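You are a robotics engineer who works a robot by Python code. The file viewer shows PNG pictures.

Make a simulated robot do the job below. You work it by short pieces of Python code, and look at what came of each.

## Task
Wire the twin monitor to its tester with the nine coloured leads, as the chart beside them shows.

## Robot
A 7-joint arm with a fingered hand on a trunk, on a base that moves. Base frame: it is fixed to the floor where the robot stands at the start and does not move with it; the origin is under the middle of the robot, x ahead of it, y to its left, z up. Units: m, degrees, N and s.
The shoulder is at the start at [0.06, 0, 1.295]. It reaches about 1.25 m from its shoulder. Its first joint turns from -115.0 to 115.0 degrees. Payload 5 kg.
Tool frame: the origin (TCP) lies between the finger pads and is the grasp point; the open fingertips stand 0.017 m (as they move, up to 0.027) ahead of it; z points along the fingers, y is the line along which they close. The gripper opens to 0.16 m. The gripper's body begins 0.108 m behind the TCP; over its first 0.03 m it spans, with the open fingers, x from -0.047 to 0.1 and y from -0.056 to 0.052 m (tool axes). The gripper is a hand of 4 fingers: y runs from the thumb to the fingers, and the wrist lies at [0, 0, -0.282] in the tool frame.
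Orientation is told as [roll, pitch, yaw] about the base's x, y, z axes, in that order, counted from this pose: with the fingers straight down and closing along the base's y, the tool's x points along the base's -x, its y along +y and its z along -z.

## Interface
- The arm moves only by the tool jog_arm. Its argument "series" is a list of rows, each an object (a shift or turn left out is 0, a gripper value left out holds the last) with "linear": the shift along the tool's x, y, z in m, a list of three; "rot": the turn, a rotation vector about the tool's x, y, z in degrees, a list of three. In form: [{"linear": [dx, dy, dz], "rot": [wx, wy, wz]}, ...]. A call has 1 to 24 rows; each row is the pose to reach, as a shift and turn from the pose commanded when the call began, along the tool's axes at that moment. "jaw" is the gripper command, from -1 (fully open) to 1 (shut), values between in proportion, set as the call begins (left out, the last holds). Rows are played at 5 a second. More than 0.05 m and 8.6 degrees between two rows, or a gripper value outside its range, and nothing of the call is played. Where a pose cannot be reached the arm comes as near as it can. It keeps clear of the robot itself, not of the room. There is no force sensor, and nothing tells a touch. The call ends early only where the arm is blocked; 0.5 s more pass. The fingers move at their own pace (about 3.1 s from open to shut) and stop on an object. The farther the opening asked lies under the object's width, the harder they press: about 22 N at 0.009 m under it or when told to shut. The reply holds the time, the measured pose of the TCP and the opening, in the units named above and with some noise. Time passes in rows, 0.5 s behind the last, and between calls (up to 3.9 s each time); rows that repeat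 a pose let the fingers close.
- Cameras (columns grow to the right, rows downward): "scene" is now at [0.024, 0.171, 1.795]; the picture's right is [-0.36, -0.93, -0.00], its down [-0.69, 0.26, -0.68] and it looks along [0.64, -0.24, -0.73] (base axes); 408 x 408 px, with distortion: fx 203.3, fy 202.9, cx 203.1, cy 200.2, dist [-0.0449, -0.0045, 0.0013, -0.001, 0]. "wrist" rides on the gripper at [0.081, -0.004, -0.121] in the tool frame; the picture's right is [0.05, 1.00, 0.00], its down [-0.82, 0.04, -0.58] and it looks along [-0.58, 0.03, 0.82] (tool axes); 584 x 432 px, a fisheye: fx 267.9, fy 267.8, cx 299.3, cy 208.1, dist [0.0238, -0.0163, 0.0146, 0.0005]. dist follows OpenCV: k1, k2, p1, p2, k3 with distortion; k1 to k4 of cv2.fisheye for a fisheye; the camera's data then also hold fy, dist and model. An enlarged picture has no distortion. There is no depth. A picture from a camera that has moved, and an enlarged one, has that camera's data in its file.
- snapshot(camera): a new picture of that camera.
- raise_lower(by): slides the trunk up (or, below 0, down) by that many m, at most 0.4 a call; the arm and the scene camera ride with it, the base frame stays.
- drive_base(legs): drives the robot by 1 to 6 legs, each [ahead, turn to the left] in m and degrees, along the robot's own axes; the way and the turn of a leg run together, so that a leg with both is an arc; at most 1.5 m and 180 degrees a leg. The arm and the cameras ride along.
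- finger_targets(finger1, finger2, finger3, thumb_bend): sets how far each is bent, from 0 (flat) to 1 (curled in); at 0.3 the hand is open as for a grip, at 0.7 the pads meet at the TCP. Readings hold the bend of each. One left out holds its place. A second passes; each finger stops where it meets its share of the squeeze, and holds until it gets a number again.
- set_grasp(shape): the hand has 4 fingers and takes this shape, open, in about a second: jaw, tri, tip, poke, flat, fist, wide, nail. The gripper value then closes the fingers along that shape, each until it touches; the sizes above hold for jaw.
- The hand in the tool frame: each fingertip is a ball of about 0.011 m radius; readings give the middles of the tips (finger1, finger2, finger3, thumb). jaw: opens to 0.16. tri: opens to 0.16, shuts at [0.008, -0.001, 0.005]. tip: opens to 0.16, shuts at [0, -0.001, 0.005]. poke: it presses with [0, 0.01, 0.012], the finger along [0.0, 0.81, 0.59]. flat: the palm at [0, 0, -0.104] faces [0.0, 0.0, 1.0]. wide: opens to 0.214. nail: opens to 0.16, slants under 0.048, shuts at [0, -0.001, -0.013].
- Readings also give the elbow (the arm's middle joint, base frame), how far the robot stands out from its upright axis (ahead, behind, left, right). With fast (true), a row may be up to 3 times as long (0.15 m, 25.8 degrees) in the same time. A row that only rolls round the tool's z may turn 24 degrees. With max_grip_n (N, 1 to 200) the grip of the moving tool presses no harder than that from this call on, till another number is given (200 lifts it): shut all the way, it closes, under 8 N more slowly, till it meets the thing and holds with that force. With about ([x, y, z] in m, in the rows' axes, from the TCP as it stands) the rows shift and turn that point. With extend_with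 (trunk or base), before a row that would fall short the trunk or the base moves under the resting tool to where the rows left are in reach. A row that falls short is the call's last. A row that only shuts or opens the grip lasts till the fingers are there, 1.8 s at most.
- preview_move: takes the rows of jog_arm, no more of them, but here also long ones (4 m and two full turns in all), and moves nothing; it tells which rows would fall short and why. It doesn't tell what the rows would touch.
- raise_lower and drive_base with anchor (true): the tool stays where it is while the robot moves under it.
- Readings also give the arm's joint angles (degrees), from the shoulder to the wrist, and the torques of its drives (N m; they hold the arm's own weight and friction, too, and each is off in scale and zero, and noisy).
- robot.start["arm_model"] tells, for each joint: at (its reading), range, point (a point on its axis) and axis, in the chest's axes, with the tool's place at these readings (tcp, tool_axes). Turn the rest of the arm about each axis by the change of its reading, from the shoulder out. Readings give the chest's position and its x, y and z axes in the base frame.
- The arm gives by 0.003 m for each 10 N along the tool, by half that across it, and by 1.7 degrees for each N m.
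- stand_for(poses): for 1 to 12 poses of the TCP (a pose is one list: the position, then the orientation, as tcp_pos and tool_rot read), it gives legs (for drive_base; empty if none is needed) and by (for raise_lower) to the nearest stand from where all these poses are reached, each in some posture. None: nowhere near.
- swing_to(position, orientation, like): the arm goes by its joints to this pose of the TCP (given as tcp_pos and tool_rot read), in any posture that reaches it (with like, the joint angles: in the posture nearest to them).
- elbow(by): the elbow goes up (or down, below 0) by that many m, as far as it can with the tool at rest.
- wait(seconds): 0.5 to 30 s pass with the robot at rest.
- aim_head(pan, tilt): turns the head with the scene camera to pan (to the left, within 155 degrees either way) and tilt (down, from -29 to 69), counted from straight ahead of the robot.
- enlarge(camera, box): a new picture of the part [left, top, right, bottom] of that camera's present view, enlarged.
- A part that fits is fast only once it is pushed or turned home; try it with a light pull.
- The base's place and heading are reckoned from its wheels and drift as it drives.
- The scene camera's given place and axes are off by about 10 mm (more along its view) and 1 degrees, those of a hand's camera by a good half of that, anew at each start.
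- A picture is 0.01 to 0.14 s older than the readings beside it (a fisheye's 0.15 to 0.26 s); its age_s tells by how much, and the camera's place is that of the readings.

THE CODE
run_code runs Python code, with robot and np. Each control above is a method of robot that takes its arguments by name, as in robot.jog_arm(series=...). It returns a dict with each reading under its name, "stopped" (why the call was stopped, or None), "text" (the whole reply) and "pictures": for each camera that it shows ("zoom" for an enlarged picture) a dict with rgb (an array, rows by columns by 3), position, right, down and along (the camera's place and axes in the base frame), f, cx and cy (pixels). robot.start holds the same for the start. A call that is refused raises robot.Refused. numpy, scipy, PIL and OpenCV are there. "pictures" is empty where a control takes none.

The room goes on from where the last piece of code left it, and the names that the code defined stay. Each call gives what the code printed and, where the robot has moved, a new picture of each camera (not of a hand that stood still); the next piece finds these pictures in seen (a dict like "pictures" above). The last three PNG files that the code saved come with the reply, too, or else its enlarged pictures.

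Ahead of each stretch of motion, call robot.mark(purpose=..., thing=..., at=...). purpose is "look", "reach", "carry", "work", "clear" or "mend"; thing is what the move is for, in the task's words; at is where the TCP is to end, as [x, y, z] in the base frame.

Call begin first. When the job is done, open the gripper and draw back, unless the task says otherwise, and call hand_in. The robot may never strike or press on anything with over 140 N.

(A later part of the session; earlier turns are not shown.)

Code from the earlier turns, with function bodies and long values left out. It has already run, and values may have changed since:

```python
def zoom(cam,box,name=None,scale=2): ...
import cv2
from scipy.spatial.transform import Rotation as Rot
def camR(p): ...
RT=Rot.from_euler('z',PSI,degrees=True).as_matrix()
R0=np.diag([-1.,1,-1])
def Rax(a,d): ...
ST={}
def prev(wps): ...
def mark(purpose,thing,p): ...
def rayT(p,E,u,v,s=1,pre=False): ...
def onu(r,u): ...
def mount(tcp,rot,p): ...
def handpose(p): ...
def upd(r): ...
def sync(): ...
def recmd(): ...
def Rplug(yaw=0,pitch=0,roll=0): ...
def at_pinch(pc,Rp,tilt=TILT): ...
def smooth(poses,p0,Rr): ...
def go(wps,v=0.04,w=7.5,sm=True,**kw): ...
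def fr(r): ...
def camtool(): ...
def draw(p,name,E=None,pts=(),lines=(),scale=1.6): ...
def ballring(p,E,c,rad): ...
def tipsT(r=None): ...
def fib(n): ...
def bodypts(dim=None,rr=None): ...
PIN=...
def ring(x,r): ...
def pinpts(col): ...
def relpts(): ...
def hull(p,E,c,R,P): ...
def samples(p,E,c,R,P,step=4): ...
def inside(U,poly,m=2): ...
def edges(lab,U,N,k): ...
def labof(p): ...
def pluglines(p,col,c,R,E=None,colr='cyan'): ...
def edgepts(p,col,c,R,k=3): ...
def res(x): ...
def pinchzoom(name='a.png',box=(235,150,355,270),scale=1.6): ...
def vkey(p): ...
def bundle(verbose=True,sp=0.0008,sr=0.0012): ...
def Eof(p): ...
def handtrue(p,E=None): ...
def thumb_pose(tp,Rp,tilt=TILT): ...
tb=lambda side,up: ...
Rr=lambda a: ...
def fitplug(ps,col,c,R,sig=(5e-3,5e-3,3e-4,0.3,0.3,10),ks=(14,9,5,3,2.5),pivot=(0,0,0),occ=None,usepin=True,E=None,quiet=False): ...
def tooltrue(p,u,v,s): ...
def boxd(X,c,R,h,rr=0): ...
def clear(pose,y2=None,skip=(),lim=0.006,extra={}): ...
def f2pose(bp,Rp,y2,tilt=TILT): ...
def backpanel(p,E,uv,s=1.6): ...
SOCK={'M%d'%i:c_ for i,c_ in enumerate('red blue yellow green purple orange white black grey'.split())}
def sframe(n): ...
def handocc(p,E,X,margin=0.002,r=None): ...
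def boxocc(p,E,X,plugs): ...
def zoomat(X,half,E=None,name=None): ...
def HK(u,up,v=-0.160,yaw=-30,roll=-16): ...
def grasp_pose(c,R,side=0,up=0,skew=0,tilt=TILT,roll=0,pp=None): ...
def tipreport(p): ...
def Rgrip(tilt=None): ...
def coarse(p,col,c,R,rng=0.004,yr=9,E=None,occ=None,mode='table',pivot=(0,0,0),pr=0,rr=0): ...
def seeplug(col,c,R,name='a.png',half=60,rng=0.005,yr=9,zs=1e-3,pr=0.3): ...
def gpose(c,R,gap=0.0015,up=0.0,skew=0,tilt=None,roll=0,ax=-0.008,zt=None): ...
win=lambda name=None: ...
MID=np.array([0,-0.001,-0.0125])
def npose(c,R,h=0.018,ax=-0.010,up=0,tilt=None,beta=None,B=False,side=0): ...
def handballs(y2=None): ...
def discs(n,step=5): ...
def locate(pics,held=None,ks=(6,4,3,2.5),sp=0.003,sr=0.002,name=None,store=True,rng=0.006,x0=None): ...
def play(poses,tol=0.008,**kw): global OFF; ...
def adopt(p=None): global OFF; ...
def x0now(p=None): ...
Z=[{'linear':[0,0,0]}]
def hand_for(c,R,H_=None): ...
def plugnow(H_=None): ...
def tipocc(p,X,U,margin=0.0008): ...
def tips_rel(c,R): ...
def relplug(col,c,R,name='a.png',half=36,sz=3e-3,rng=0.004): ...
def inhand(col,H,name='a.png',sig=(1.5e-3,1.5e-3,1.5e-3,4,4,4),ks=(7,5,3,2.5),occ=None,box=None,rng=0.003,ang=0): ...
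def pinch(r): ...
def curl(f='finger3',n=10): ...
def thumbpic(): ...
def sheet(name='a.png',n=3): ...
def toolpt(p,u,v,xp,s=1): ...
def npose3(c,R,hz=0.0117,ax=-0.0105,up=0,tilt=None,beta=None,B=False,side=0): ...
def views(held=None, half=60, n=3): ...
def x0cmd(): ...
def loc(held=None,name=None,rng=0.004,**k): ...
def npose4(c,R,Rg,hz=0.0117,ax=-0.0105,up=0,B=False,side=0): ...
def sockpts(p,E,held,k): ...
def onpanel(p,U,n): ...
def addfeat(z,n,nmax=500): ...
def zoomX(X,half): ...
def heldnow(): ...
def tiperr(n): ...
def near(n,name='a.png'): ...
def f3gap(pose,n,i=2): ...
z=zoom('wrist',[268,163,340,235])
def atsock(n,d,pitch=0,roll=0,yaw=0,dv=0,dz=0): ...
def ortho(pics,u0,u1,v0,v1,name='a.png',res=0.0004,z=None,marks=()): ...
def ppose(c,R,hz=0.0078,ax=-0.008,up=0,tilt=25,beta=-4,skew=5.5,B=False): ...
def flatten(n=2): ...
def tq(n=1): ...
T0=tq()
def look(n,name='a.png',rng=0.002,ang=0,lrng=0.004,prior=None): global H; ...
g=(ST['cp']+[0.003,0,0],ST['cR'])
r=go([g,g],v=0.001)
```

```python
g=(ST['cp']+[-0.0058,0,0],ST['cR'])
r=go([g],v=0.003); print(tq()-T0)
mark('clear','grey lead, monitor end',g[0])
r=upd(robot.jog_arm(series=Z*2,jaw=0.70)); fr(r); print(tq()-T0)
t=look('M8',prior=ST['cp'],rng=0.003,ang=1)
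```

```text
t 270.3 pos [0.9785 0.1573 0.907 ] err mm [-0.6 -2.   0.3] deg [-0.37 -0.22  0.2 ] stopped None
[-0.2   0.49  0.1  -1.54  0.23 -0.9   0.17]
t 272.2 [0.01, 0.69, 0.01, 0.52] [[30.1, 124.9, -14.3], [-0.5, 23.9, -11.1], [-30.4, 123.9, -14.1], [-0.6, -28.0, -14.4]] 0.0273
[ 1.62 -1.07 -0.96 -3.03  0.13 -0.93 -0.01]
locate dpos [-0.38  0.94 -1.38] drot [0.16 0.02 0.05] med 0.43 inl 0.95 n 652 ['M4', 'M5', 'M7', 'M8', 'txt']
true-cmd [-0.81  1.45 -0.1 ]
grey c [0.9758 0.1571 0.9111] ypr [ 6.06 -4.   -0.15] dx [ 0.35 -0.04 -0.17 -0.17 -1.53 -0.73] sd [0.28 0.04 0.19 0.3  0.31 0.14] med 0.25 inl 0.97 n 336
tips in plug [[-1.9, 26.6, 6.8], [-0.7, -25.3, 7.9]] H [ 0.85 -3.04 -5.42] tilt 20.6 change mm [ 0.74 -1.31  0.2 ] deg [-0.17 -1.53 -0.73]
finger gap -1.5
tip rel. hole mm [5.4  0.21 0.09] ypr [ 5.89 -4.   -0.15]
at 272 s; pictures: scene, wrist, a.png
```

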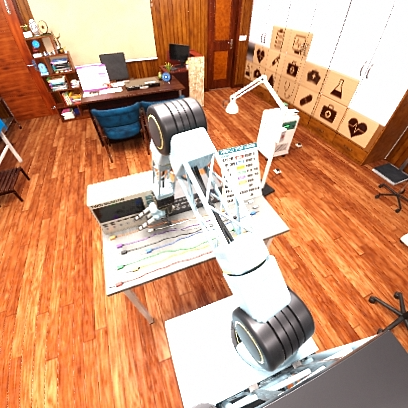

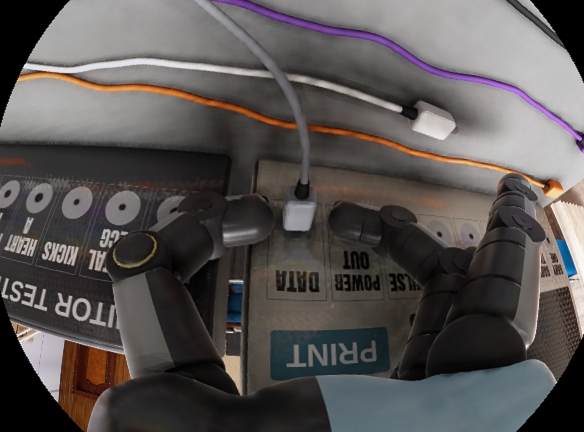

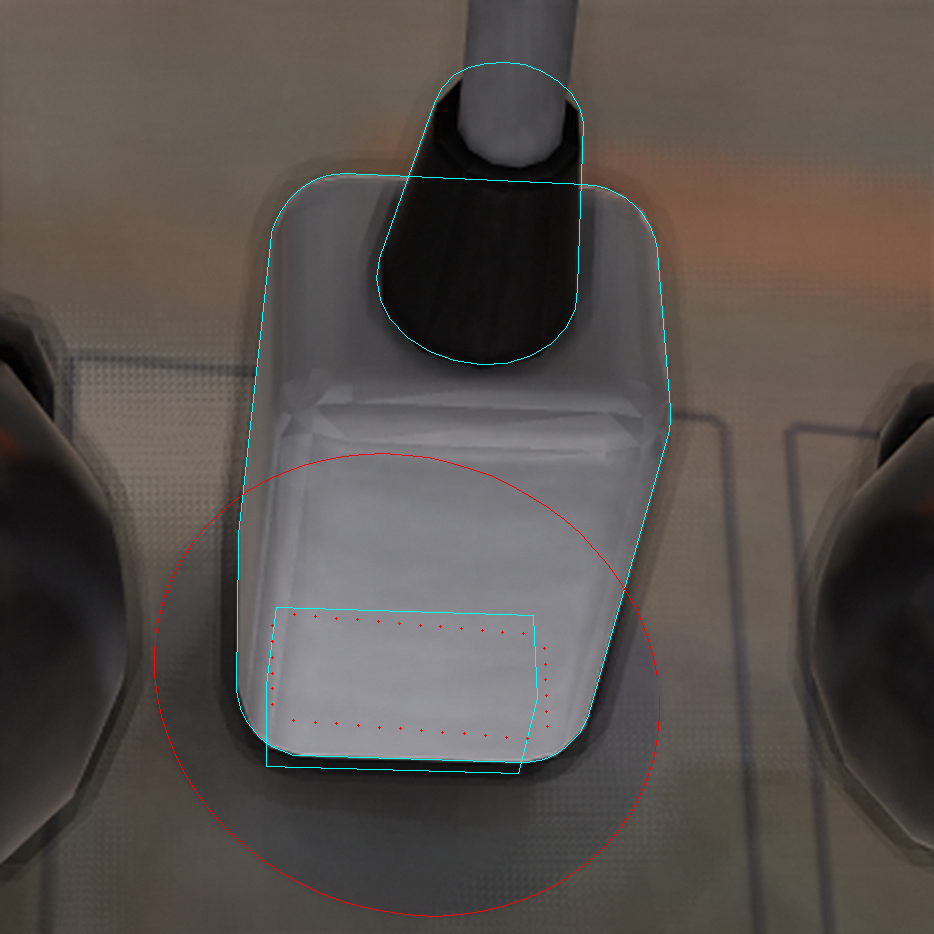

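```python
cS,RS=plugnow(); adopt()
def rear(c,R,gap,tilt=30,beta=-3,yaw=4,hz=0.012,B=False,roll=0,n=None):
    # nails round the strain relief, gap behind the plug's rear face
    Rs=sframe(n)[1] if n else np.eye(3); Rr=Rs@Rax('x',roll)
    Rh=Rr@Rax('z',-yaw if B else yaw)@Rax('y',-tilt)@R0@(Rax('z',180) if B else np.eye(3))@Rax('x',beta)
    m=c-0.014*R[:,0]+Rr@np.array([-0.0095-gap,0,hz])
    return m-Rh@MID,Rh
g=rear(cS,RS,0.004,n='M8'); print(clear(g,lim=0.008,skip=('greyL',)))
mark('work','grey lead into DATA',rear(*atsock('M8',-0.007),0,n='M8')[0])
r=go([(ST['cp']+[-0.008,0,0.002],ST['cR']),g],v=0.008,w=4)
r=upd(robot.jog_arm(series=Z*4,jaw=1.0,max_grip_n=5)); fr(r); T0=tq()
H=((cS-ST['cp'])@ST['cR'],ST['cR'].T@RS)
t=look('M8',rng=0.003); q=tips_rel(*plugnow())
```

```text
[]
t 273.9 pos [0.9562 0.1576 0.9098] err mm [ 1.8 -0.  -1.5] deg [-0.05  0.27 -0.11] stopped None
t 276.6 [0.21, 0.76, 0.15, 0.87] [[29.5, 101.8, 1.1], [0.4, 4.6, -13.1], [-30.1, 109.5, -1.8], [-0.5, -15.0, -14.2]] 0.0
locate dpos [-0.95  0.25  0.01] drot [ 0.11 -0.01  0.01] med 0.31 inl 0.96 n 743 ['M3', 'M4', 'M5', 'M8', 'txt']
true-cmd [ 1.25 -0.91 -0.17]
grey c [0.9777 0.1557 0.9126] ypr [ 5.83 -3.32  0.27] dx [-0.42  0.02 -0.57  0.33  0.38 -0.13] sd [1.77 1.5  0.82 2.88 2.89 2.98] med 2.79 inl 0.19 n 31
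tips in plug [[-28.0, 7.5, 11.5], [-27.8, -12.2, 12.1]] H [-19.73  -3.16   9.43] tilt 26.4 change mm [ 0.77 -0.55  1.78] deg [ 0.33  0.38 -0.13]
finger gap 9.6
tip rel. hole mm [ 7.38 -1.3   1.38] ypr [ 5.66 -3.32  0.27]
tips in plug: f2 [-28.    7.5  11.5] th [-27.8 -12.2  12.1] mid [-27.9  -2.3  11.8] f1 [-47.  105.8 -10.1]
at 277 s; pictures: scene, wrist, a.png
```

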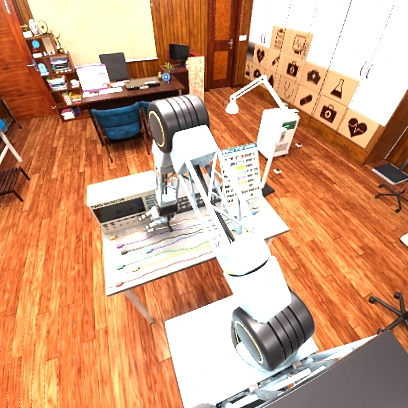

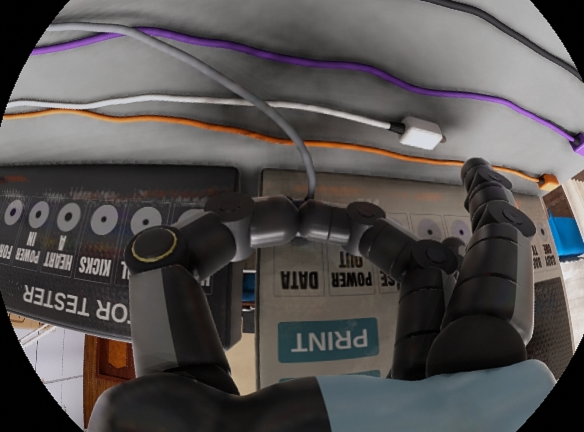

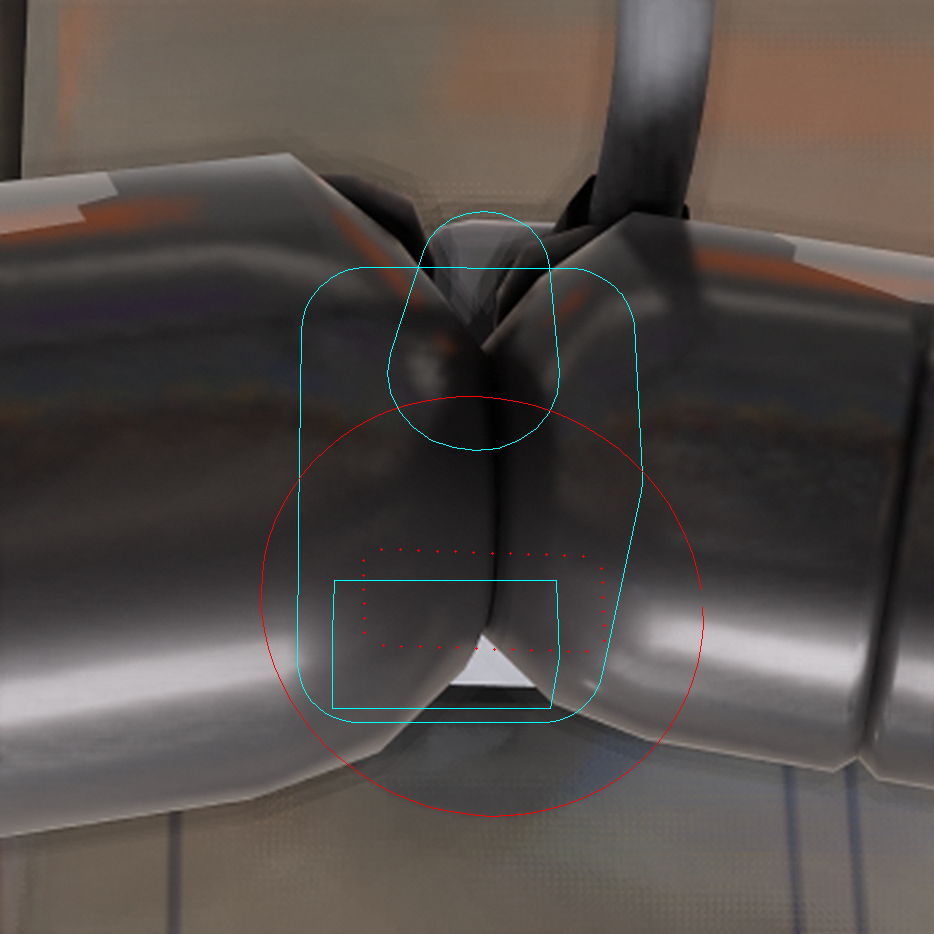

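```python
r=upd(robot.jog_arm(series=Z*2,jaw=0.70)); fr(r)
def seated(n,c=None,R=None,name='a.png',rng=0.002,ang=2,half=36,locate_=True):
    # fit a plug that stands in socket n
    col=SOCK[n]
    if c is None: c,R=atsock(n,-PIN[col][0])
    if locate_:
        sync(); s=sframe(n)[0]; hd=(c,R,0)
        locate([zoomX((s+[0,0,0.035])[None],60)]+views(hd,half=45,n=2),held=hd,x0=x0cmd(),rng=0.004); print('true-cmd',((handtrue(ST['pic'])[0]-ST['cp'])*1000).round(2))
    z=zoomat(c[None],half,E=Eof(ST['pic']))
    c1,R1=coarse(z,col,c,R,rng=rng,yr=3*ang,occ=tipocc,mode='air',pr=4*min(ang,1),rr=0,pivot=(0.016,0,0))
    c1,R1=fitplug(z,col,c1,R1,sig=(2e-3,1e-3,1e-3,4,4,4),ks=(7,5,3,2.5),usepin=False,occ=tipocc,pivot=(0.016,0,0))
    s,Rs=sframe(n); t=(c1+R1[:,0]*0.014-s)@Rs
    print(n,'front face gap %.2f lat %.2f %.2f'%(-t[0]*1000,t[1]*1000,t[2]*1000),'ypr',Rot.from_matrix(Rs.T@R1).as_euler('ZYX',degrees=True).round(1))
    if name: draw(z,name,E=Eof(z),lines=pluglines(z,col,c1,R1,E=Eof(z))[::2]+[(discs(n)[0][0],'red')])
    return c1,R1
cS,RS=seated('M8',*atsock('M8',-0.0054,yaw=2,pitch=-4))
```

```text
t 278.0 [0.01, 0.7, 0.1, 0.54] [[29.7, 125.3, -15.5], [-0.7, 21.6, -12.3], [-29.7, 113.0, -5.7], [0.2, -24.5, -13.4]] 0.0237
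locate dpos [-0.92  0.16  0.02] drot [0.14 0.   0.03] med 0.31 inl 0.95 n 761 ['M3', 'M4', 'M5', 'M7', 'M8', 'txt']
true-cmd [ 1.28 -0.55 -0.29]
grey c [0.9755 0.1589 0.9116] ypr [ 0.09 -6.4   0.77] dx [-0.62  0.58  0.56  0.64 -2.39  0.95] sd [0.49 0.08 0.18 0.62 0.56 0.25] med 0.58 inl 0.70 n 283
M8 front face gap 1.78 lat -0.10 0.74 ypr [-0.1 -6.4  0.8]
at 278 s; pictures: scene, wrist, a.png
```

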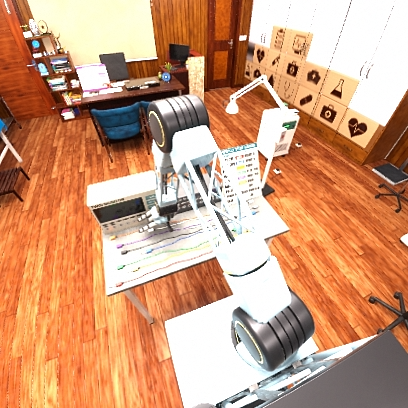

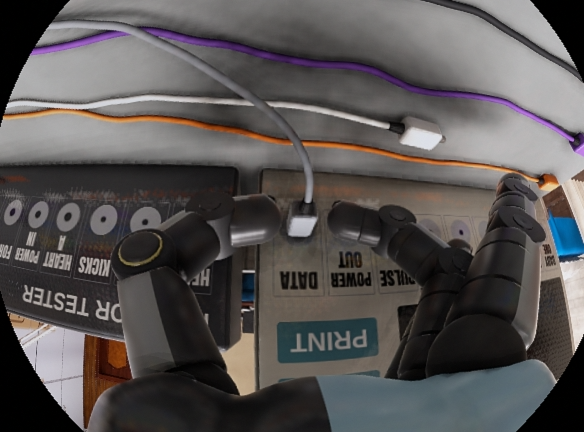

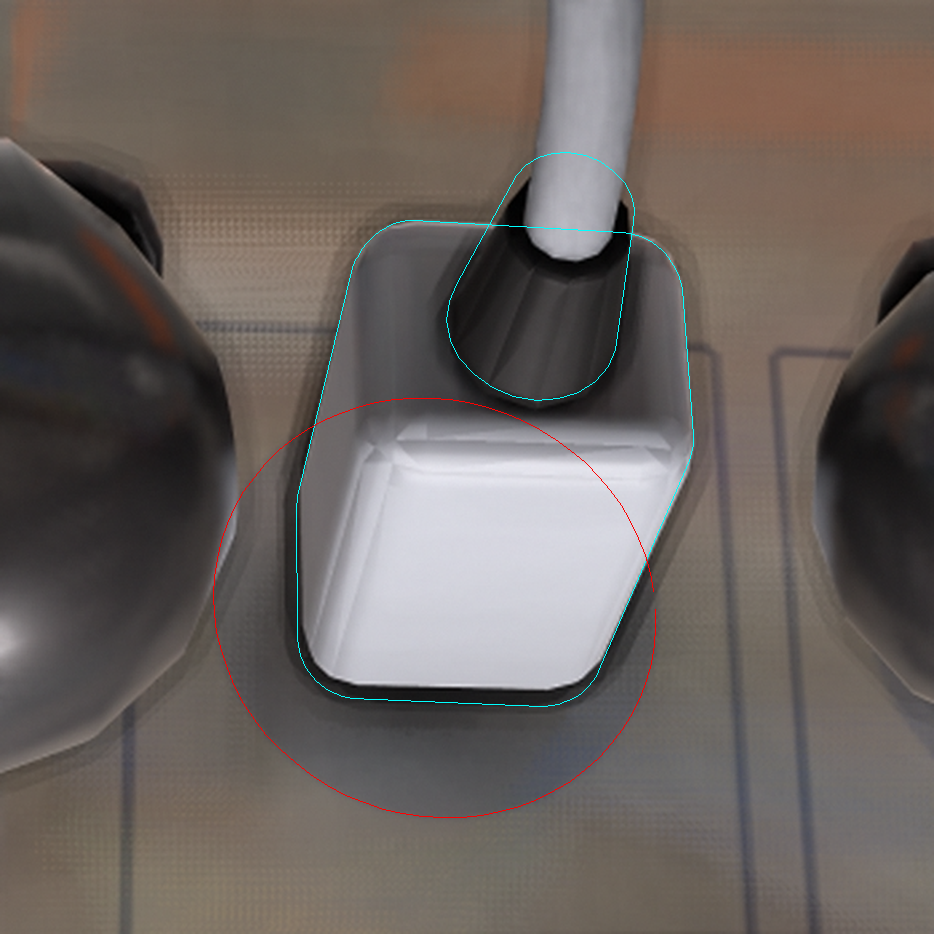

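```python
adopt()
def rear(n,dist,tilt=30,beta=-4,yaw=2,hz=0.0065,B=False,roll=0,dv=0,dz=0):
    # pinch middle 'dist' from the panel, behind the plug in socket n
    s,Rs=sframe(n); Rr=Rs@Rax('x',roll)
    Rh=Rr@Rax('z',-yaw if B else yaw)@Rax('y',-tilt)@R0@(Rax('z',180) if B else np.eye(3))@Rax('x',beta)
    return s+Rs@np.array([-dist,dv,dz])+Rr@np.array([0,0,hz])-Rh@np.array([0,-0.002,-0.0128]),Rh
r=go([rear('M8',0.043,dz=-0.0015)]*3,v=0.003,w=2,jaw=0.93,max_grip_n=200); fr(r); T0=tq()
g=rear('M8',0.029,dz=-0.0005)
r=go([rear('M8',0.036,dz=-0.0012)+(0.003,),g+(0.002,),g]); fr(r); print(tq()-T0)
def handloc(n,prior=None,name=None):
    sync(); s=sframe(n)[0]; p=ST['pic']; hd=atsock(n,-PIN[SOCK[n]][0])+(0,)
    x0=x0cmd() if prior is None else np.r_[(RT.T@camR(p)).T@(prior-handpose(p)[0]),0,0,0]
    locate([zoomX((s+[0,0,0.035])[None],60)]+views(hd,half=45,n=2),held=hd,x0=x0,rng=0.004,name=name); print('true-cmd',((handtrue(ST['pic'])[0]-ST['cp'])*1000).round(2))
    tips_rel(*hd[:2])
handloc('M8',ST['cp']-[0.002,0,0])
z=zoom('wrist',[260,170,340,250]); draw(z,'a.png',E=Eof(z),lines=pluglines(z,'grey',*atsock('M8',-0.007),E=Eof(z))[::2]+[(discs('M8')[0][0],'red')])
```

```text
t 279.7 pos [0.9552 0.1606 0.906 ] err mm [ 0.8 -1.5 -0.5] deg [-0.4   0.02 -0.13] stopped None
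t 279.7 [0.14, 0.75, 0.15, 0.58] [[29.8, 109.7, -3.6], [-0.2, 10.3, -13.9], [-30.1, 109.3, -3.2], [0.3, -18.0, -14.1]] 0.006
t 282.0 pos [0.9575 0.1617 0.9078] err mm [-10.9  -0.5   0.3] deg [ 0.02 -0.06 -0.08] stopped None
time_s: 282.0
tcp_pos: [0.9738, 0.0067, 0.9069]
tool_rot: [4.1, -30.1, -7.2]
grip_width: 0.0061
shape: nail
bend: [0.01, 0.74, 0.02, 0.6]
fingertips: [[0.0299, 0.1248, -0.0147], [-0.0005, 0.0131, -0.013], [-0.0294, 0.1239, -0.0153], [0.0004, -0.0163, -0.0127]]
joint angles: [-11.4, 50.1, 2.4, 114.7, 9.8, -15.3, -91.8]
joint torques: [1.21, -48.74, -3.15, -22.73, 0.25, -6.08, 0.37]
elbow: [0.6669, -0.0168, 1.5808]
joints allow a turn about the tool's z of: [340.0, -200.0]
trunk travel left (down, up): [-0.65, 0.34]
robot x, y, heading: [0.2013, -0.0143, -9.9]
stands out: [0.78, 0.31, 0.35, 0.35]
chest position: [0.199, -0.0167, 1.2957]
chest axes: [[0.9842, -0.1773, 0.0012], [0.1773, 0.9842, 0.0], [-0.0012, 0.0002, 1.0]]
head pan, tilt: [-20.9, 47.1]
Traceback (most recent call last):
  File "code145", line 9, in <module>
    r=go([rear('M8',0.036,dz=-0.0012)+(0.003,),g+(0.002,),g]); fr(r); print(tq()-T0)
  File "code17", line 34, in go
    return play(ps,**kw)
  File "code94", line 13, in play
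    print(r['text']); raise RuntimeError('move not finished')
                      ^^^^^^^^^^^^^^^^^^^^^^^^^^^^^^^^^^^^^^^
RuntimeError: move not finished
at 282 s; pictures: scene, wrist
```

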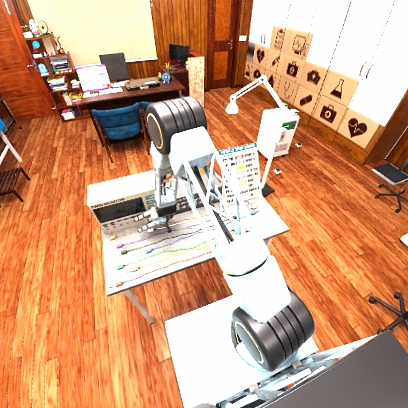

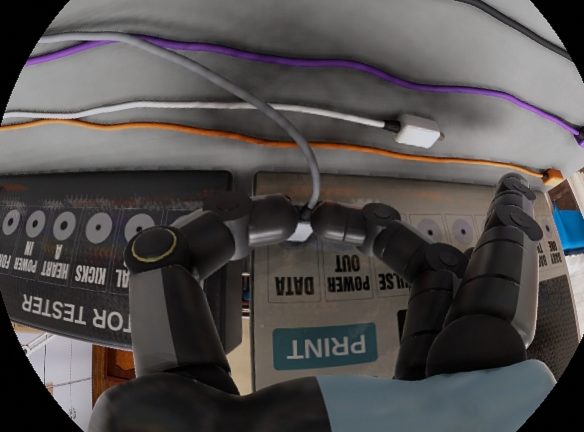

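```python
def handloc(n,prior=None,name=None):
    sync(); s=sframe(n)[0]; p=ST['pic']; hd=atsock(n,-PIN[SOCK[n]][0])+(0,)
    x0=x0cmd() if prior is None else np.r_[(RT.T@camR(p)).T@(prior-handpose(p)[0]),0,0,0]
    locate([zoomX((s+[0,0,0.035])[None],60)]+views(hd,half=45,n=2),held=hd,x0=x0,rng=0.004,name=name); print('true-cmd',((handtrue(ST['pic'])[0]-ST['cp'])*1000).round(2))
    tips_rel(*hd[:2])
handloc('M8',ST['p'])
z=zoom('wrist',[265,180,335,250]); draw(z,'b.png',E=Eof(z),lines=pluglines(z,'grey',*atsock('M8',-0.007),E=Eof(z))[::2]+[(discs('M8')[0][0],'red')])
mark('clear','grey lead, monitor end',ST['cp']-[0.015,0,0])
r=go([(ST['cp']-[0.015,0,0],ST['cR'])],v=0.005)
r=upd(robot.jog_arm(series=Z*2,jaw=0.70)); fr(r)
cS,RS=seated('M8')
```

```text
locate dpos [ 0.06  0.59 -0.87] drot [ 0.01 -0.01  0.01] med 0.32 inl 0.97 n 717 ['M3', 'M4', 'M5', 'M7', 'M8', 'txt']
true-cmd [-9.87 -0.24 -0.64]
tips in plug: f2 [-25.6  14.8   6.7] th [-24.2 -14.4   4.2] mid [-24.9   0.2   5.4] f1 [-60.4 125.   -0.3]
t 283.3 pos [0.9537 0.1594 0.9078] err mm [ 0.3 -2.7  0.3] deg [-0.04 -0.44 -0.44] stopped None
t 284.4 [0.01, 0.7, 0.02, 0.54] [[29.9, 124.8, -14.7], [0.9, 22.5, -12.4], [-29.4, 123.9, -15.3], [0.1, -25.0, -13.6]] 0.0236
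locate dpos [-1.03  0.18  0.21] drot [0.14 0.04 0.09] med 0.33 inl 0.95 n 743 ['M3', 'M4', 'M5', 'M7', 'M8', 'txt']
true-cmd [ 0.62  0.11 -0.  ]
grey c [0.975  0.161  0.9113] ypr [-6.09 -3.6   0.46] dx [-1.96 -0.48  0.63  0.44  0.4  -0.26] sd [0.32 0.06 0.11 0.37 0.25 0.18] med 0.26 inl 0.96 n 276
M8 front face gap 2.32 lat 0.42 -0.22 ypr [-6.3 -3.6  0.5]
at 284 s; pictures: scene, wrist, b.png, a.png
```

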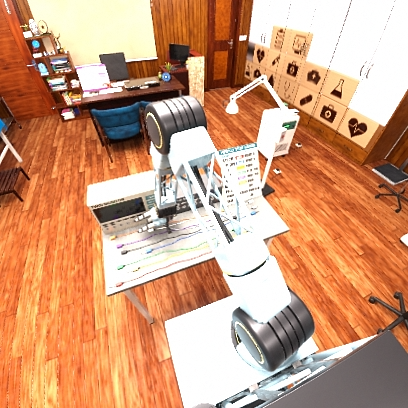

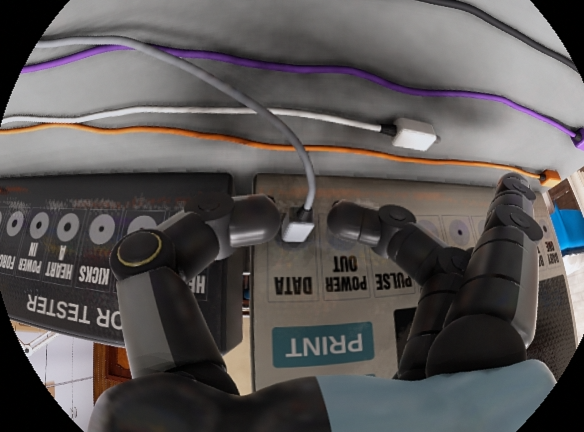

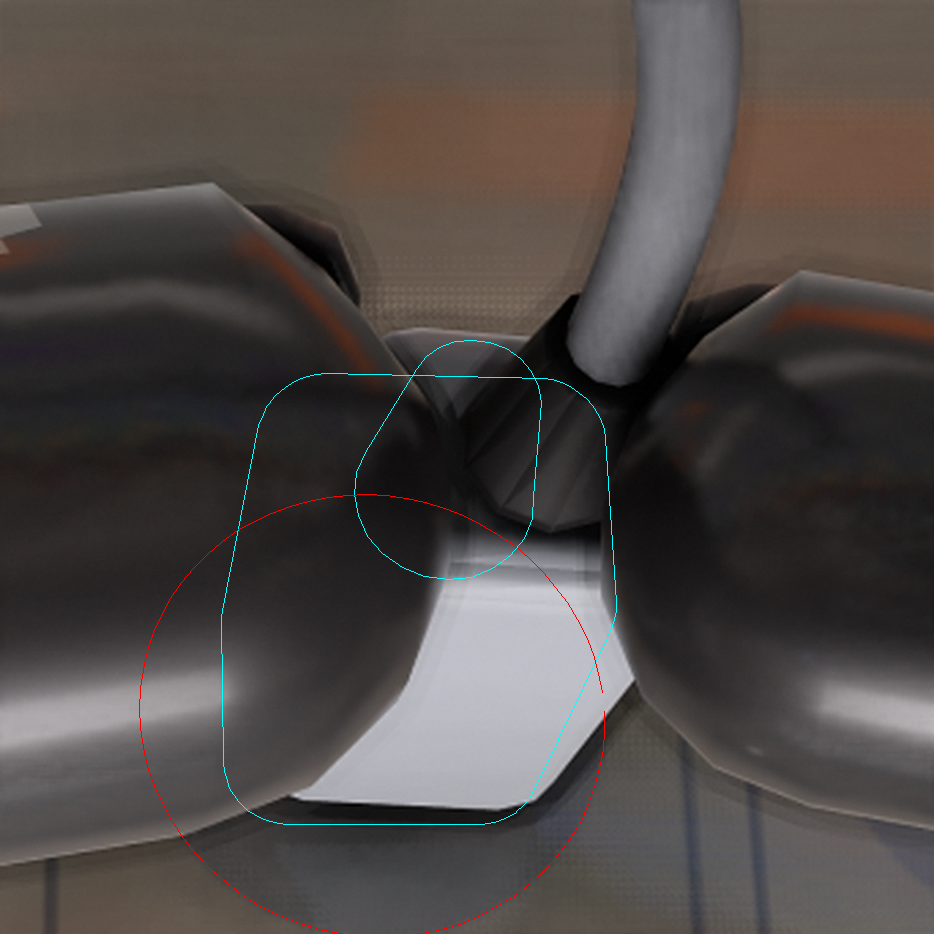

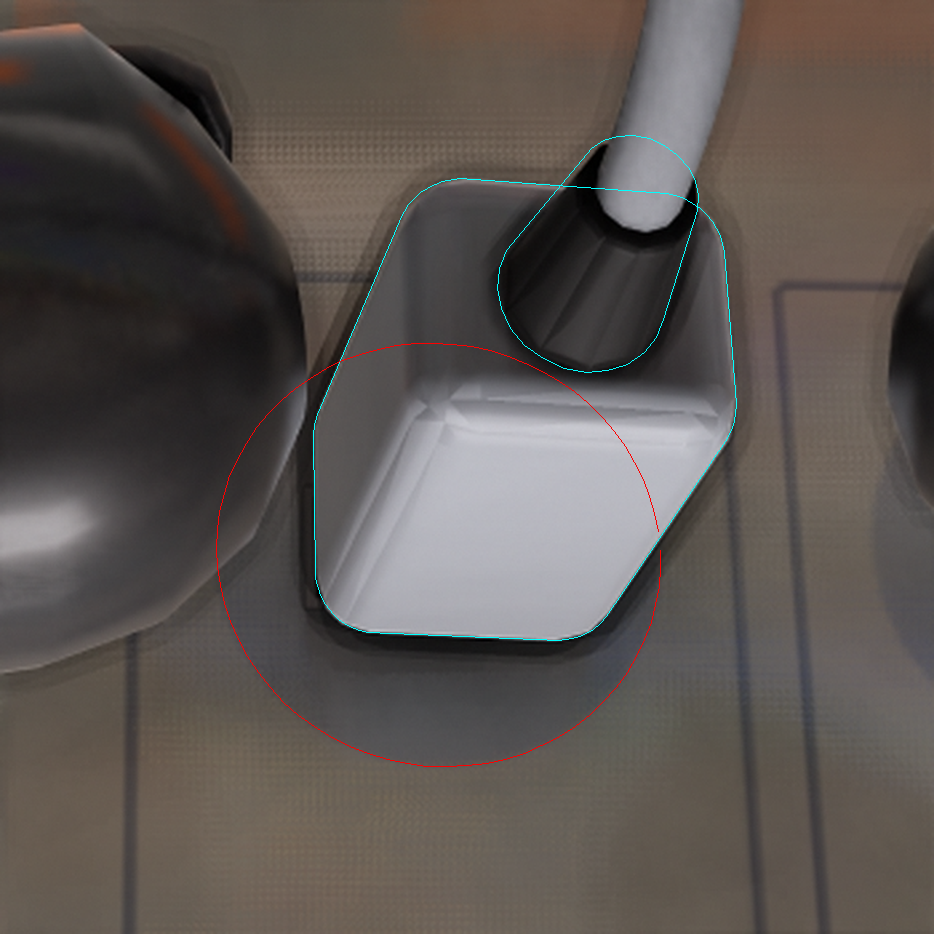

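```python
adopt()
kr=dict(tilt=45,beta=-3.6,yaw=1.0,hz=0.003)
g=rear('M8',0.0245,dv=0.0025,dz=-0.0018,**kr); print(prev([g]),clear(g,lim=0.008,skip=('greyL',)))
mark('work','grey lead into DATA',g[0])
r=go([rear('M8',0.036,dv=0.003,dz=-0.001,**kr),g,g],v=0.005,w=4); T0=tq()
r=upd(robot.jog_arm(series=Z*4,jaw=1.0,max_grip_n=200)); fr(r)
flatten(2)
H=((cS-ST['cp'])@ST['cR'],ST['cR'].T@RS)
t=look('M8',rng=0.003,ang=2); print(tq()-T0)
```

```text
every row is in reach
fingertips at the last pose, as now bent (base frame): [[0.97, 0.133, 0.9], [0.983, 0.028, 0.914], [1.012, 0.127, 0.942], [0.977, -0.019, 0.914]] ['monitor-f3.0 2.2']
t 286.3 pos [0.9745 0.1644 0.9043] err mm [-1.1 -0.1 -0.4] deg [-0.24  0.06  0.2 ] stopped None
t 288.2 [0.2, 0.74, 0.08, 0.57] [[30.2, 103.6, 0.4], [-0.1, 13.9, -12.7], [-29.8, 117.1, -8.0], [-0.3, -20.2, -14.5]] 0.0096
t 289.1 [0.08, 0.74, 0.0, 0.57] [[30.3, 115.5, -7.2], [-0.1, 13.9, -12.7], [-30.2, 126.6, -16.6], [-0.3, -20.2, -14.5]] 0.1241
locate dpos [-0.72  0.14 -0.02] drot [0.17 0.02 0.07] med 0.36 inl 0.90 n 803 ['M0', 'M1', 'M4', 'M5', 'M6', 'M8', 'txt']
true-cmd [-0.13 -1.76 -0.  ]
grey c [0.9749 0.161  0.9109] ypr [-10.31  -7.46   0.74] dx [ 0.26  0.09 -0.05  0.21  0.02  1.67] sd [1.33 0.51 0.41 0.51 0.66 0.69] med 0.44 inl 0.81 n 137
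tips in plug [[-11.1, 12.7, 4.7], [-3.9, -20.7, 4.2]] H [-3.96 -1.36 -4.95] tilt 36.7 change mm [-0.23  1.82 -0.41] deg [-0.06 -3.99 -4.32]
finger gap 3.2
tip rel. hole mm [ 4.15 -1.76  1.22] ypr [-10.47  -7.46   0.74]
[-2.66  0.61  1.83  0.35 -0.47  0.36 -0.11]
at 289 s; pictures: scene, wrist, a.png
```

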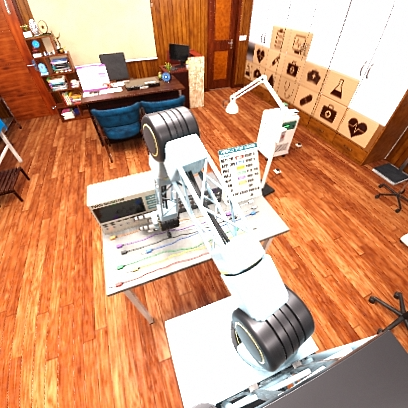

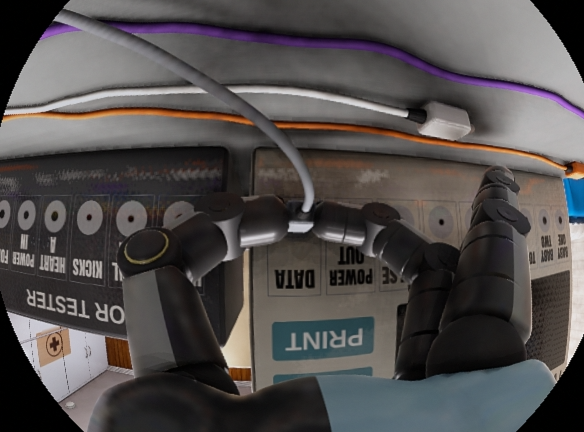

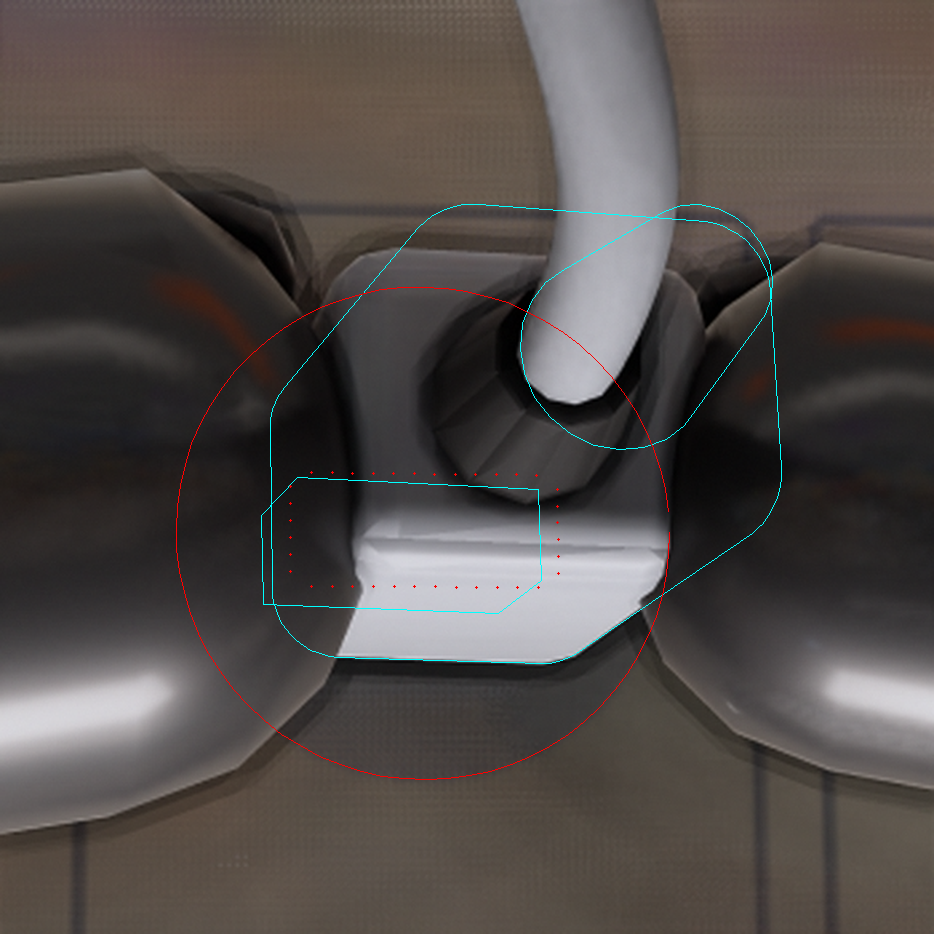

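```python
def scorepose(p,E,gx,gy,cn,Rn,occ,cap=2.0):
    X,U,N=samples(p,E,cn,Rn,bodypts(),5); hr=hull(p,E,cn,Rn,relpts())[1]; m=~inside(U,hr,2); X,U,N=X[m],U[m],N[m]
    X2,U2,N2=samples(p,E,cn,Rn,relpts(),6); U=np.r_[U,U2];N=np.r_[N,N2]
    m=~occ(p,None,U); U,N=U[m],N[m]
    xs=np.clip(np.round(U[:,0]).astype(int),0,583); ys=np.clip(np.round(U[:,1]).astype(int),0,583)
    g=np.linalg.norm(gx[ys,xs]*N[:,0,None]+gy[ys,xs]*N[:,1,None],axis=-1); return np.minimum(g,cap).sum()/(len(g)+20)
def insock(n,name='a.png',gaps=(0,0.001,0.002,0.003),yaws=range(-8,9,2),pits=range(-6,5,2),roll=0,half=36):
    col=SOCK[n]; L=PIN[col][0]; s,Rs=sframe(n); c0,_=atsock(n,-L+gaps[len(gaps)//2])
    z=zoomat(c0[None],half,E=Eof(ST['pic'])); E=Eof(z); lab=cv2.GaussianBlur(labof(z),(0,0),2.5)
    gx=cv2.Sobel(lab,cv2.CV_32F,1,0)/8; gy=cv2.Sobel(lab,cv2.CV_32F,0,1)/8; best=[]
    for g_ in gaps:
        for y in yaws:
            for p_ in pits:
                Rn=Rs@Rplug(y,p_,roll); a=g_+(L-g_)/2; cn=s+Rs[:,0]*(L-g_)/2-Rn[:,0]*(0.014+a)
                best.append((scorepose(z,E,gx,gy,cn,Rn,tipocc,1.2),cn,Rn,a))
    _,cn,Rn,a=max(best,key=lambda b:b[0])
    c1,R1=fitplug(z,col,cn,Rn,sig=(1.5e-3,4e-4,4e-4,3,3,3),ks=(9,6,4,3,2.5),usepin=False,occ=tipocc,pivot=(0.014+a,0,0))
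    t=(c1+R1[:,0]*0.014-s)@Rs
    print(n,'front face gap %.2f lat %.2f %.2f'%(-t[0]*1000,t[1]*1000,t[2]*1000),'ypr',Rot.from_matrix(Rs.T@R1).as_euler('ZYX',degrees=True).round(1))
    if name: draw(z,name,E=E,lines=pluglines(z,col,c1,R1,E=E)[::2]+[(discs(n)[0][0],'red')])
    return c1,R1
cS,RS=insock('M8'); q=tips_rel(cS,RS)
hp,hR=handtrue(ST['pic']); H=((cS-hp)@hR,hR.T@RS)
```

```text
grey c [0.9745 0.1594 0.9119] ypr [-1.29 -1.88  1.42] dx [ 0.35 -0.06  0.05  1.37  0.11 -1.46] sd [0.92 0.22 0.07 0.41 0.34 0.36] med 0.17 inl 0.94 n 135
M8 front face gap 2.65 lat 0.06 -0.10 ypr [-1.5 -1.9  1.4]
tips in plug: f2 [-9.2 16.   2.4] th [ -7.2 -18.1   3.1] mid [-8.2 -1.   2.7] f1 [-36.6 116.1 -20.2]
at 289 s; pictures: a.png
```

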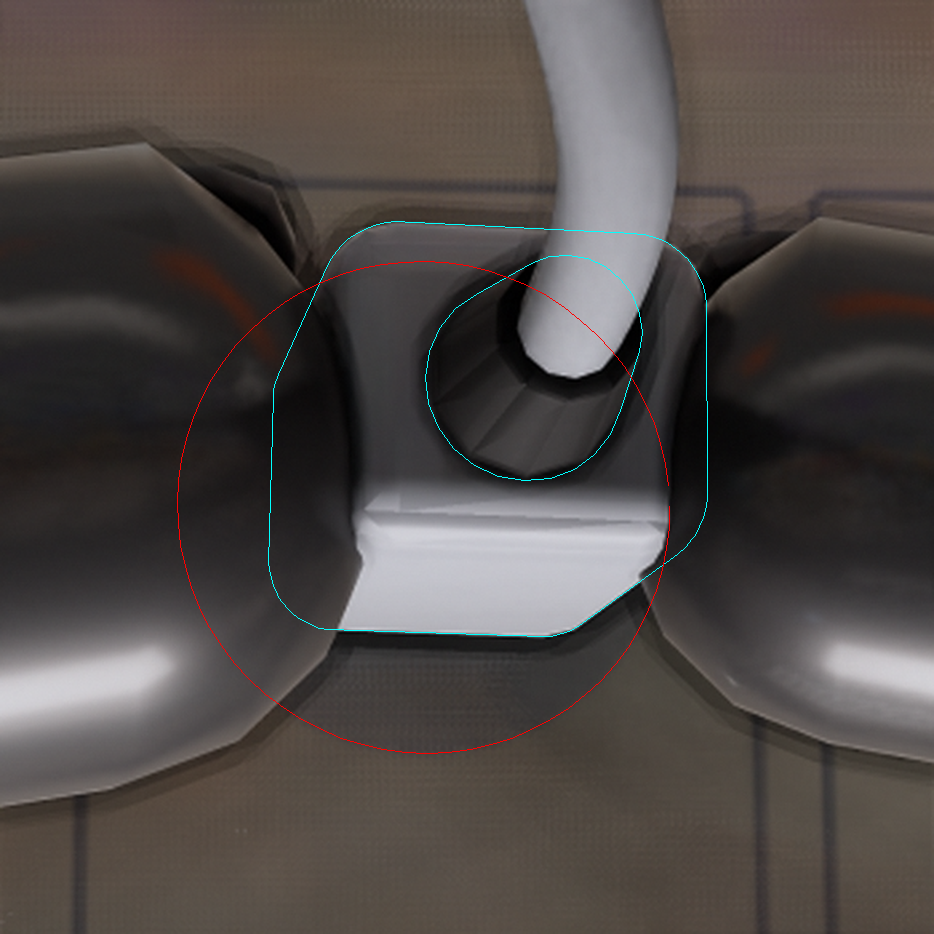

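```python
adopt(); hp0=ST['cp'].copy(); T0=tq()
R_=Rax('z',1.0)@ST['cR']
g=(hp0+[0.007,-0.0006,0.0009],R_)
r=go([(hp0+[0.0005,-0.0006,0.0009],R_),g,g],v=0.0015); fr(r); print(tq()-T0)
handloc('M8',ST['cp']-[0.0045,0,0]); print('advance',(handtrue(ST['pic'])[0]-hp0)*1000,'finger gap',f3gap(handtrue(ST['pic']),'M8'))
cS,RS=insock('M8'); q=tips_rel(cS,RS)
```

```text
t 290.8 pos [0.9764 0.1619 0.9037] err mm [-6.1 -0.2 -1.9] deg [-0.13  0.18 -0.41] stopped None
t 290.8 [0.08, 0.74, 0.0, 0.57] [[30.3, 115.4, -6.9], [-0.1, 13.9, -12.7], [-30.2, 126.7, -15.5], [-0.3, -20.2, -14.5]] 0.1237
[ 1.55 -4.86 -1.37 -6.62 -0.12 -2.39  0.02]
locate dpos [0.34 0.52 1.23] drot [0.08 0.06 0.07] med 0.37 inl 0.87 n 824 ['M0', 'M1', 'M4', 'M5', 'M6', 'M8', 'txt']
true-cmd [-5.04  0.14 -0.77]
tips in plug: f2 [-9.6 16.   2.1] th [ -8.2 -18.1   2. ] mid [-8.9 -1.   2. ] f1 [-34.9 116.9 -19.1]
advance [ 1.9604 -0.4593  0.1331] finger gap 1.8
grey c [0.9761 0.1592 0.9122] ypr [ 0.48 -0.86  1.26] dx [-1.07  0.25  0.06  1.27  1.15  0.3 ] sd [0.93 0.24 0.08 0.39 0.35 0.39] med 0.22 inl 0.93 n 135
M8 front face gap 1.07 lat 0.23 -0.03 ypr [ 0.3 -0.9  1.3]
tips in plug: f2 [-8.5 16.   2.1] th [ -7.2 -18.2   2.8] mid [-7.8 -1.1  2.4] f1 [-33.5 116.5 -20.9]
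at 291 s; pictures: scene, wrist, a.png
```

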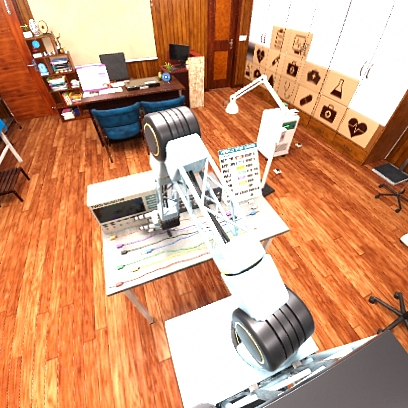

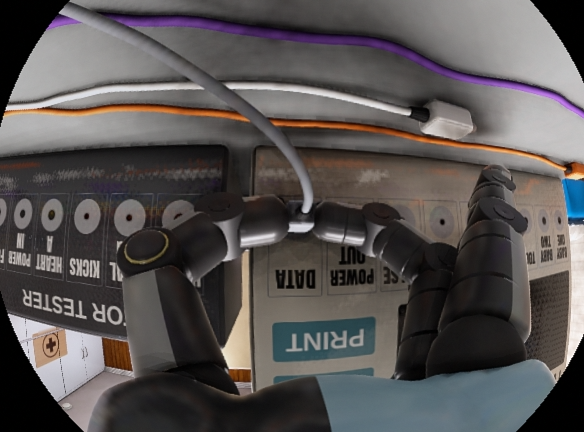

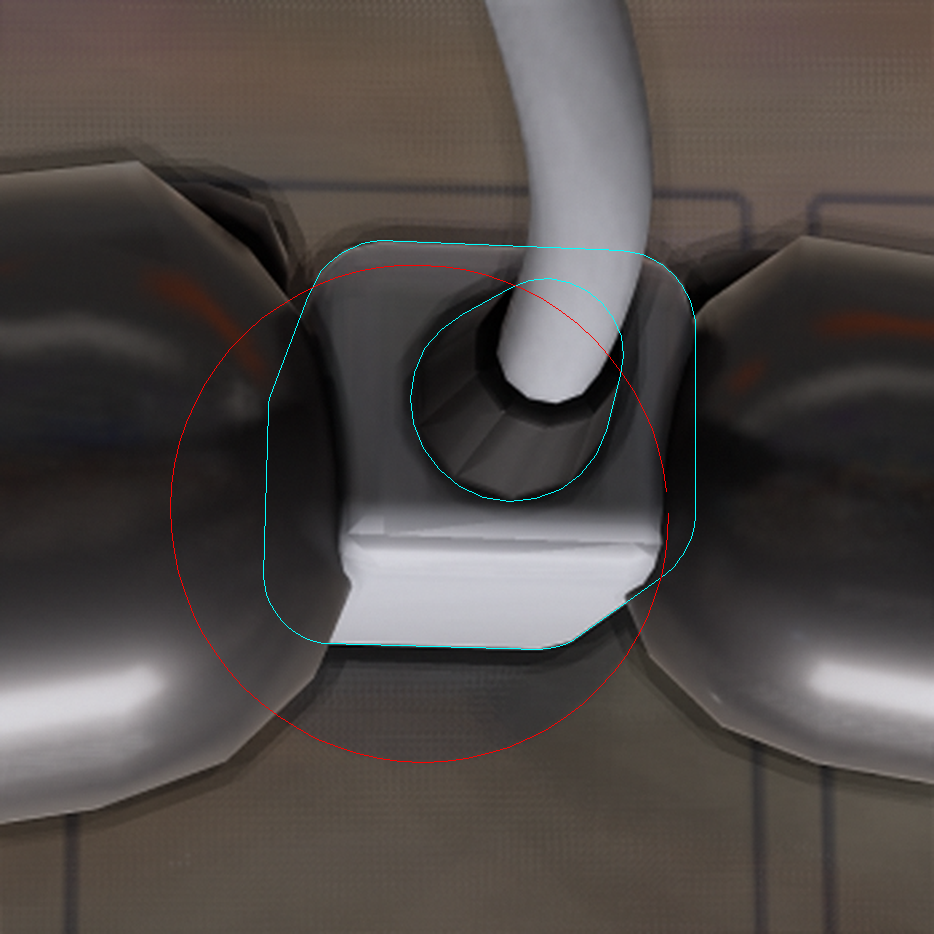

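```python
g=(ST['cp']+[0.0035,0,0.0005],ST['cR'])
r=go([g,g],v=0.0015); fr(r); print(tq()-T0)
handloc('M8',ST['cp']-[0.008,0,0]); print('advance',(handtrue(ST['pic'])[0]-hp0)*1000,'finger gap',f3gap(handtrue(ST['pic']),'M8'))
cS,RS=insock('M8'); q=tips_rel(cS,RS)
```

```text
t 291.9 pos [0.978  0.1622 0.905 ] err mm [-7.9  0.1 -1.1] deg [-0.15  0.25 -0.38] stopped None
time_s: 291.9
tcp_pos: [0.9933, 0.0024, 0.9058]
tool_rot: [3.4, -44.7, -7.0]
grip_width: 0.1235
shape: fingers
bend: [0.08, 0.74, 0.0, 0.57]
fingertips: [[0.0303, 0.1154, -0.0069], [-0.0001, 0.0139, -0.0127], [-0.0302, 0.1267, -0.0155], [-0.0004, -0.019, -0.0145]]
joint angles: [-12.4, 53.9, 2.3, 118.0, 9.0, -36.9, -91.0]
joint torques: [-1.43, -46.9, -0.81, -16.16, -0.37, -4.27, 0.2]
elbow: [0.6888, -0.0103, 1.5534]
joints allow a turn about the tool's z of: [240.0, -190.0]
trunk travel left (down, up): [-0.65, 0.34]
robot x, y, heading: [0.2013, -0.0143, -9.9]
stands out: [0.793, 0.31, 0.35, 0.35]
chest position: [0.1985, -0.0169, 1.2957]
chest axes: [[0.9841, -0.1774, 0.0006], [0.1774, 0.9841, 0.0001], [-0.0006, 0.0, 1.0]]
head pan, tilt: [-20.9, 47.1]
Traceback (most recent call last):
  File "code150", line 2, in <module>
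    r=go([g,g],v=0.0015); fr(r); print(tq()-T0)
  File "code17", line 34, in go
    return play(ps,**kw)
  File "code94", line 13, in play
    print(r['text']); raise RuntimeError('move not finished')
                      ^^^^^^^^^^^^^^^^^^^^^^^^^^^^^^^^^^^^^^^
RuntimeError: move not finished
at 292 s; pictures: scene, wrist
```

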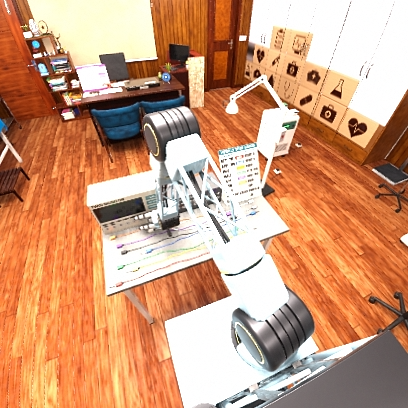

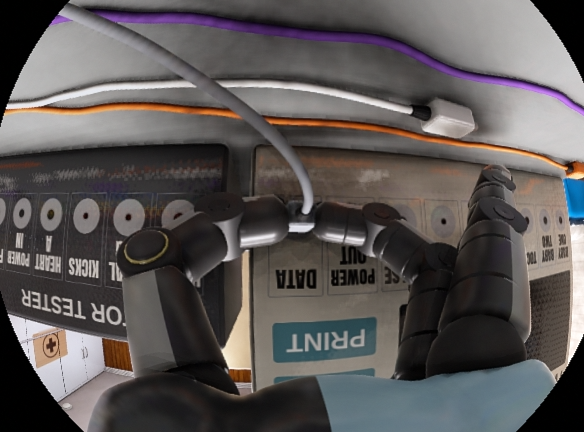

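```python
print(tq()-T0)
handloc('M8',ST['cp']-[0.008,0,0]); hp1=handtrue(ST['pic'])[0]; print('advance',(hp1-hp0)*1000,'finger gap',f3gap(handtrue(ST['pic']),'M8'))
cS,RS=insock('M8',name='b.png'); q=tips_rel(cS,RS)
g=(np.r_[hp1[0]-0.0035,ST['cp'][1:]-[0,0.0007]],ST['cR'])
mark('work','grey lead, light pull',g[0])
r=go([g,g],v=0.003); fr(r); print(tq()-T0)
handloc('M8',hp1-[0.001,0,0]); print('advance',(handtrue(ST['pic'])[0]-hp0)*1000)
cS,RS=insock('M8'); q=tips_rel(cS,RS)
```

```text
[ 1.91 -7.37 -1.47 -9.83  0.   -3.6  -0.02]
locate dpos [0.07 0.23 0.07] drot [0.1  0.06 0.01] med 0.39 inl 0.89 n 829 ['M0', 'M1', 'M4', 'M5', 'M6', 'M8', 'txt']
true-cmd [-7.15  0.02 -1.11]
tips in plug: f2 [-8.2 15.9  2.2] th [ -6.8 -17.    2.3] mid [-7.5 -0.6  2.3] f1 [-33.4 116.8 -18.9]
advance [ 3.3505 -0.5825  0.29  ] finger gap 0.2
grey c [0.9761 0.159  0.9127] ypr [0.4  0.28 1.11] dx [-0.12  0.08  0.14  1.11  0.28  0.23] sd [0.95 0.25 0.06 0.45 0.34 0.43] med 0.22 inl 0.94 n 122
M8 front face gap 1.12 lat 0.07 0.16 ypr [0.2 0.3 1.1]
tips in plug: f2 [-7.1 16.   1.7] th [ -5.8 -17.    2.4] mid [-6.4 -0.5  2. ] f1 [-31.7 116.5 -21.5]
t 293.4 pos [0.9776 0.1617 0.9055] err mm [ 2.3 -0.4  0.1] deg [-0.12 -0.04 -0.29] stopped None
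t 293.4 [0.08, 0.74, 0.0, 0.57] [[30.3, 115.4, -6.9], [-0.1, 13.9, -12.7], [-30.2, 126.7, -15.5], [-0.7, -21.0, -14.2]] 0.1236
[0.67 1.52 0.45 1.89 0.13 0.69 0.03]
locate dpos [-1.14  1.08 -0.42] drot [0.06 0.02 0.01] med 0.36 inl 0.88 n 812 ['M0', 'M1', 'M4', 'M5', 'M6', 'M8', 'txt']
true-cmd [ 1.94  0.31 -0.29]
tips in plug: f2 [-9.9 16.2  2.3] th [ -7.8 -18.7   2.3] mid [-8.8 -1.3  2.3] f1 [-35.1 117.  -19. ]
advance [ 1.7856 -0.2865  0.4076]
grey c [0.9751 0.1591 0.9124] ypr [-0.23 -0.64  1.41] dx [ 0.93 -0.06  0.21  1.4  -0.64 -0.39] sd [0.94 0.25 0.05 0.41 0.34 0.41] med 0.32 inl 0.92 n 143
M8 front face gap 2.07 lat -0.02 0.15 ypr [-0.4 -0.6  1.4]
tips in plug: f2 [-7.9 16.1  2. ] th [ -5.6 -18.7   2.8] mid [-6.7 -1.3  2.4] f1 [-34.1 116.2 -21.5]
at 293 s; pictures: scene, wrist, b.png, a.png
```

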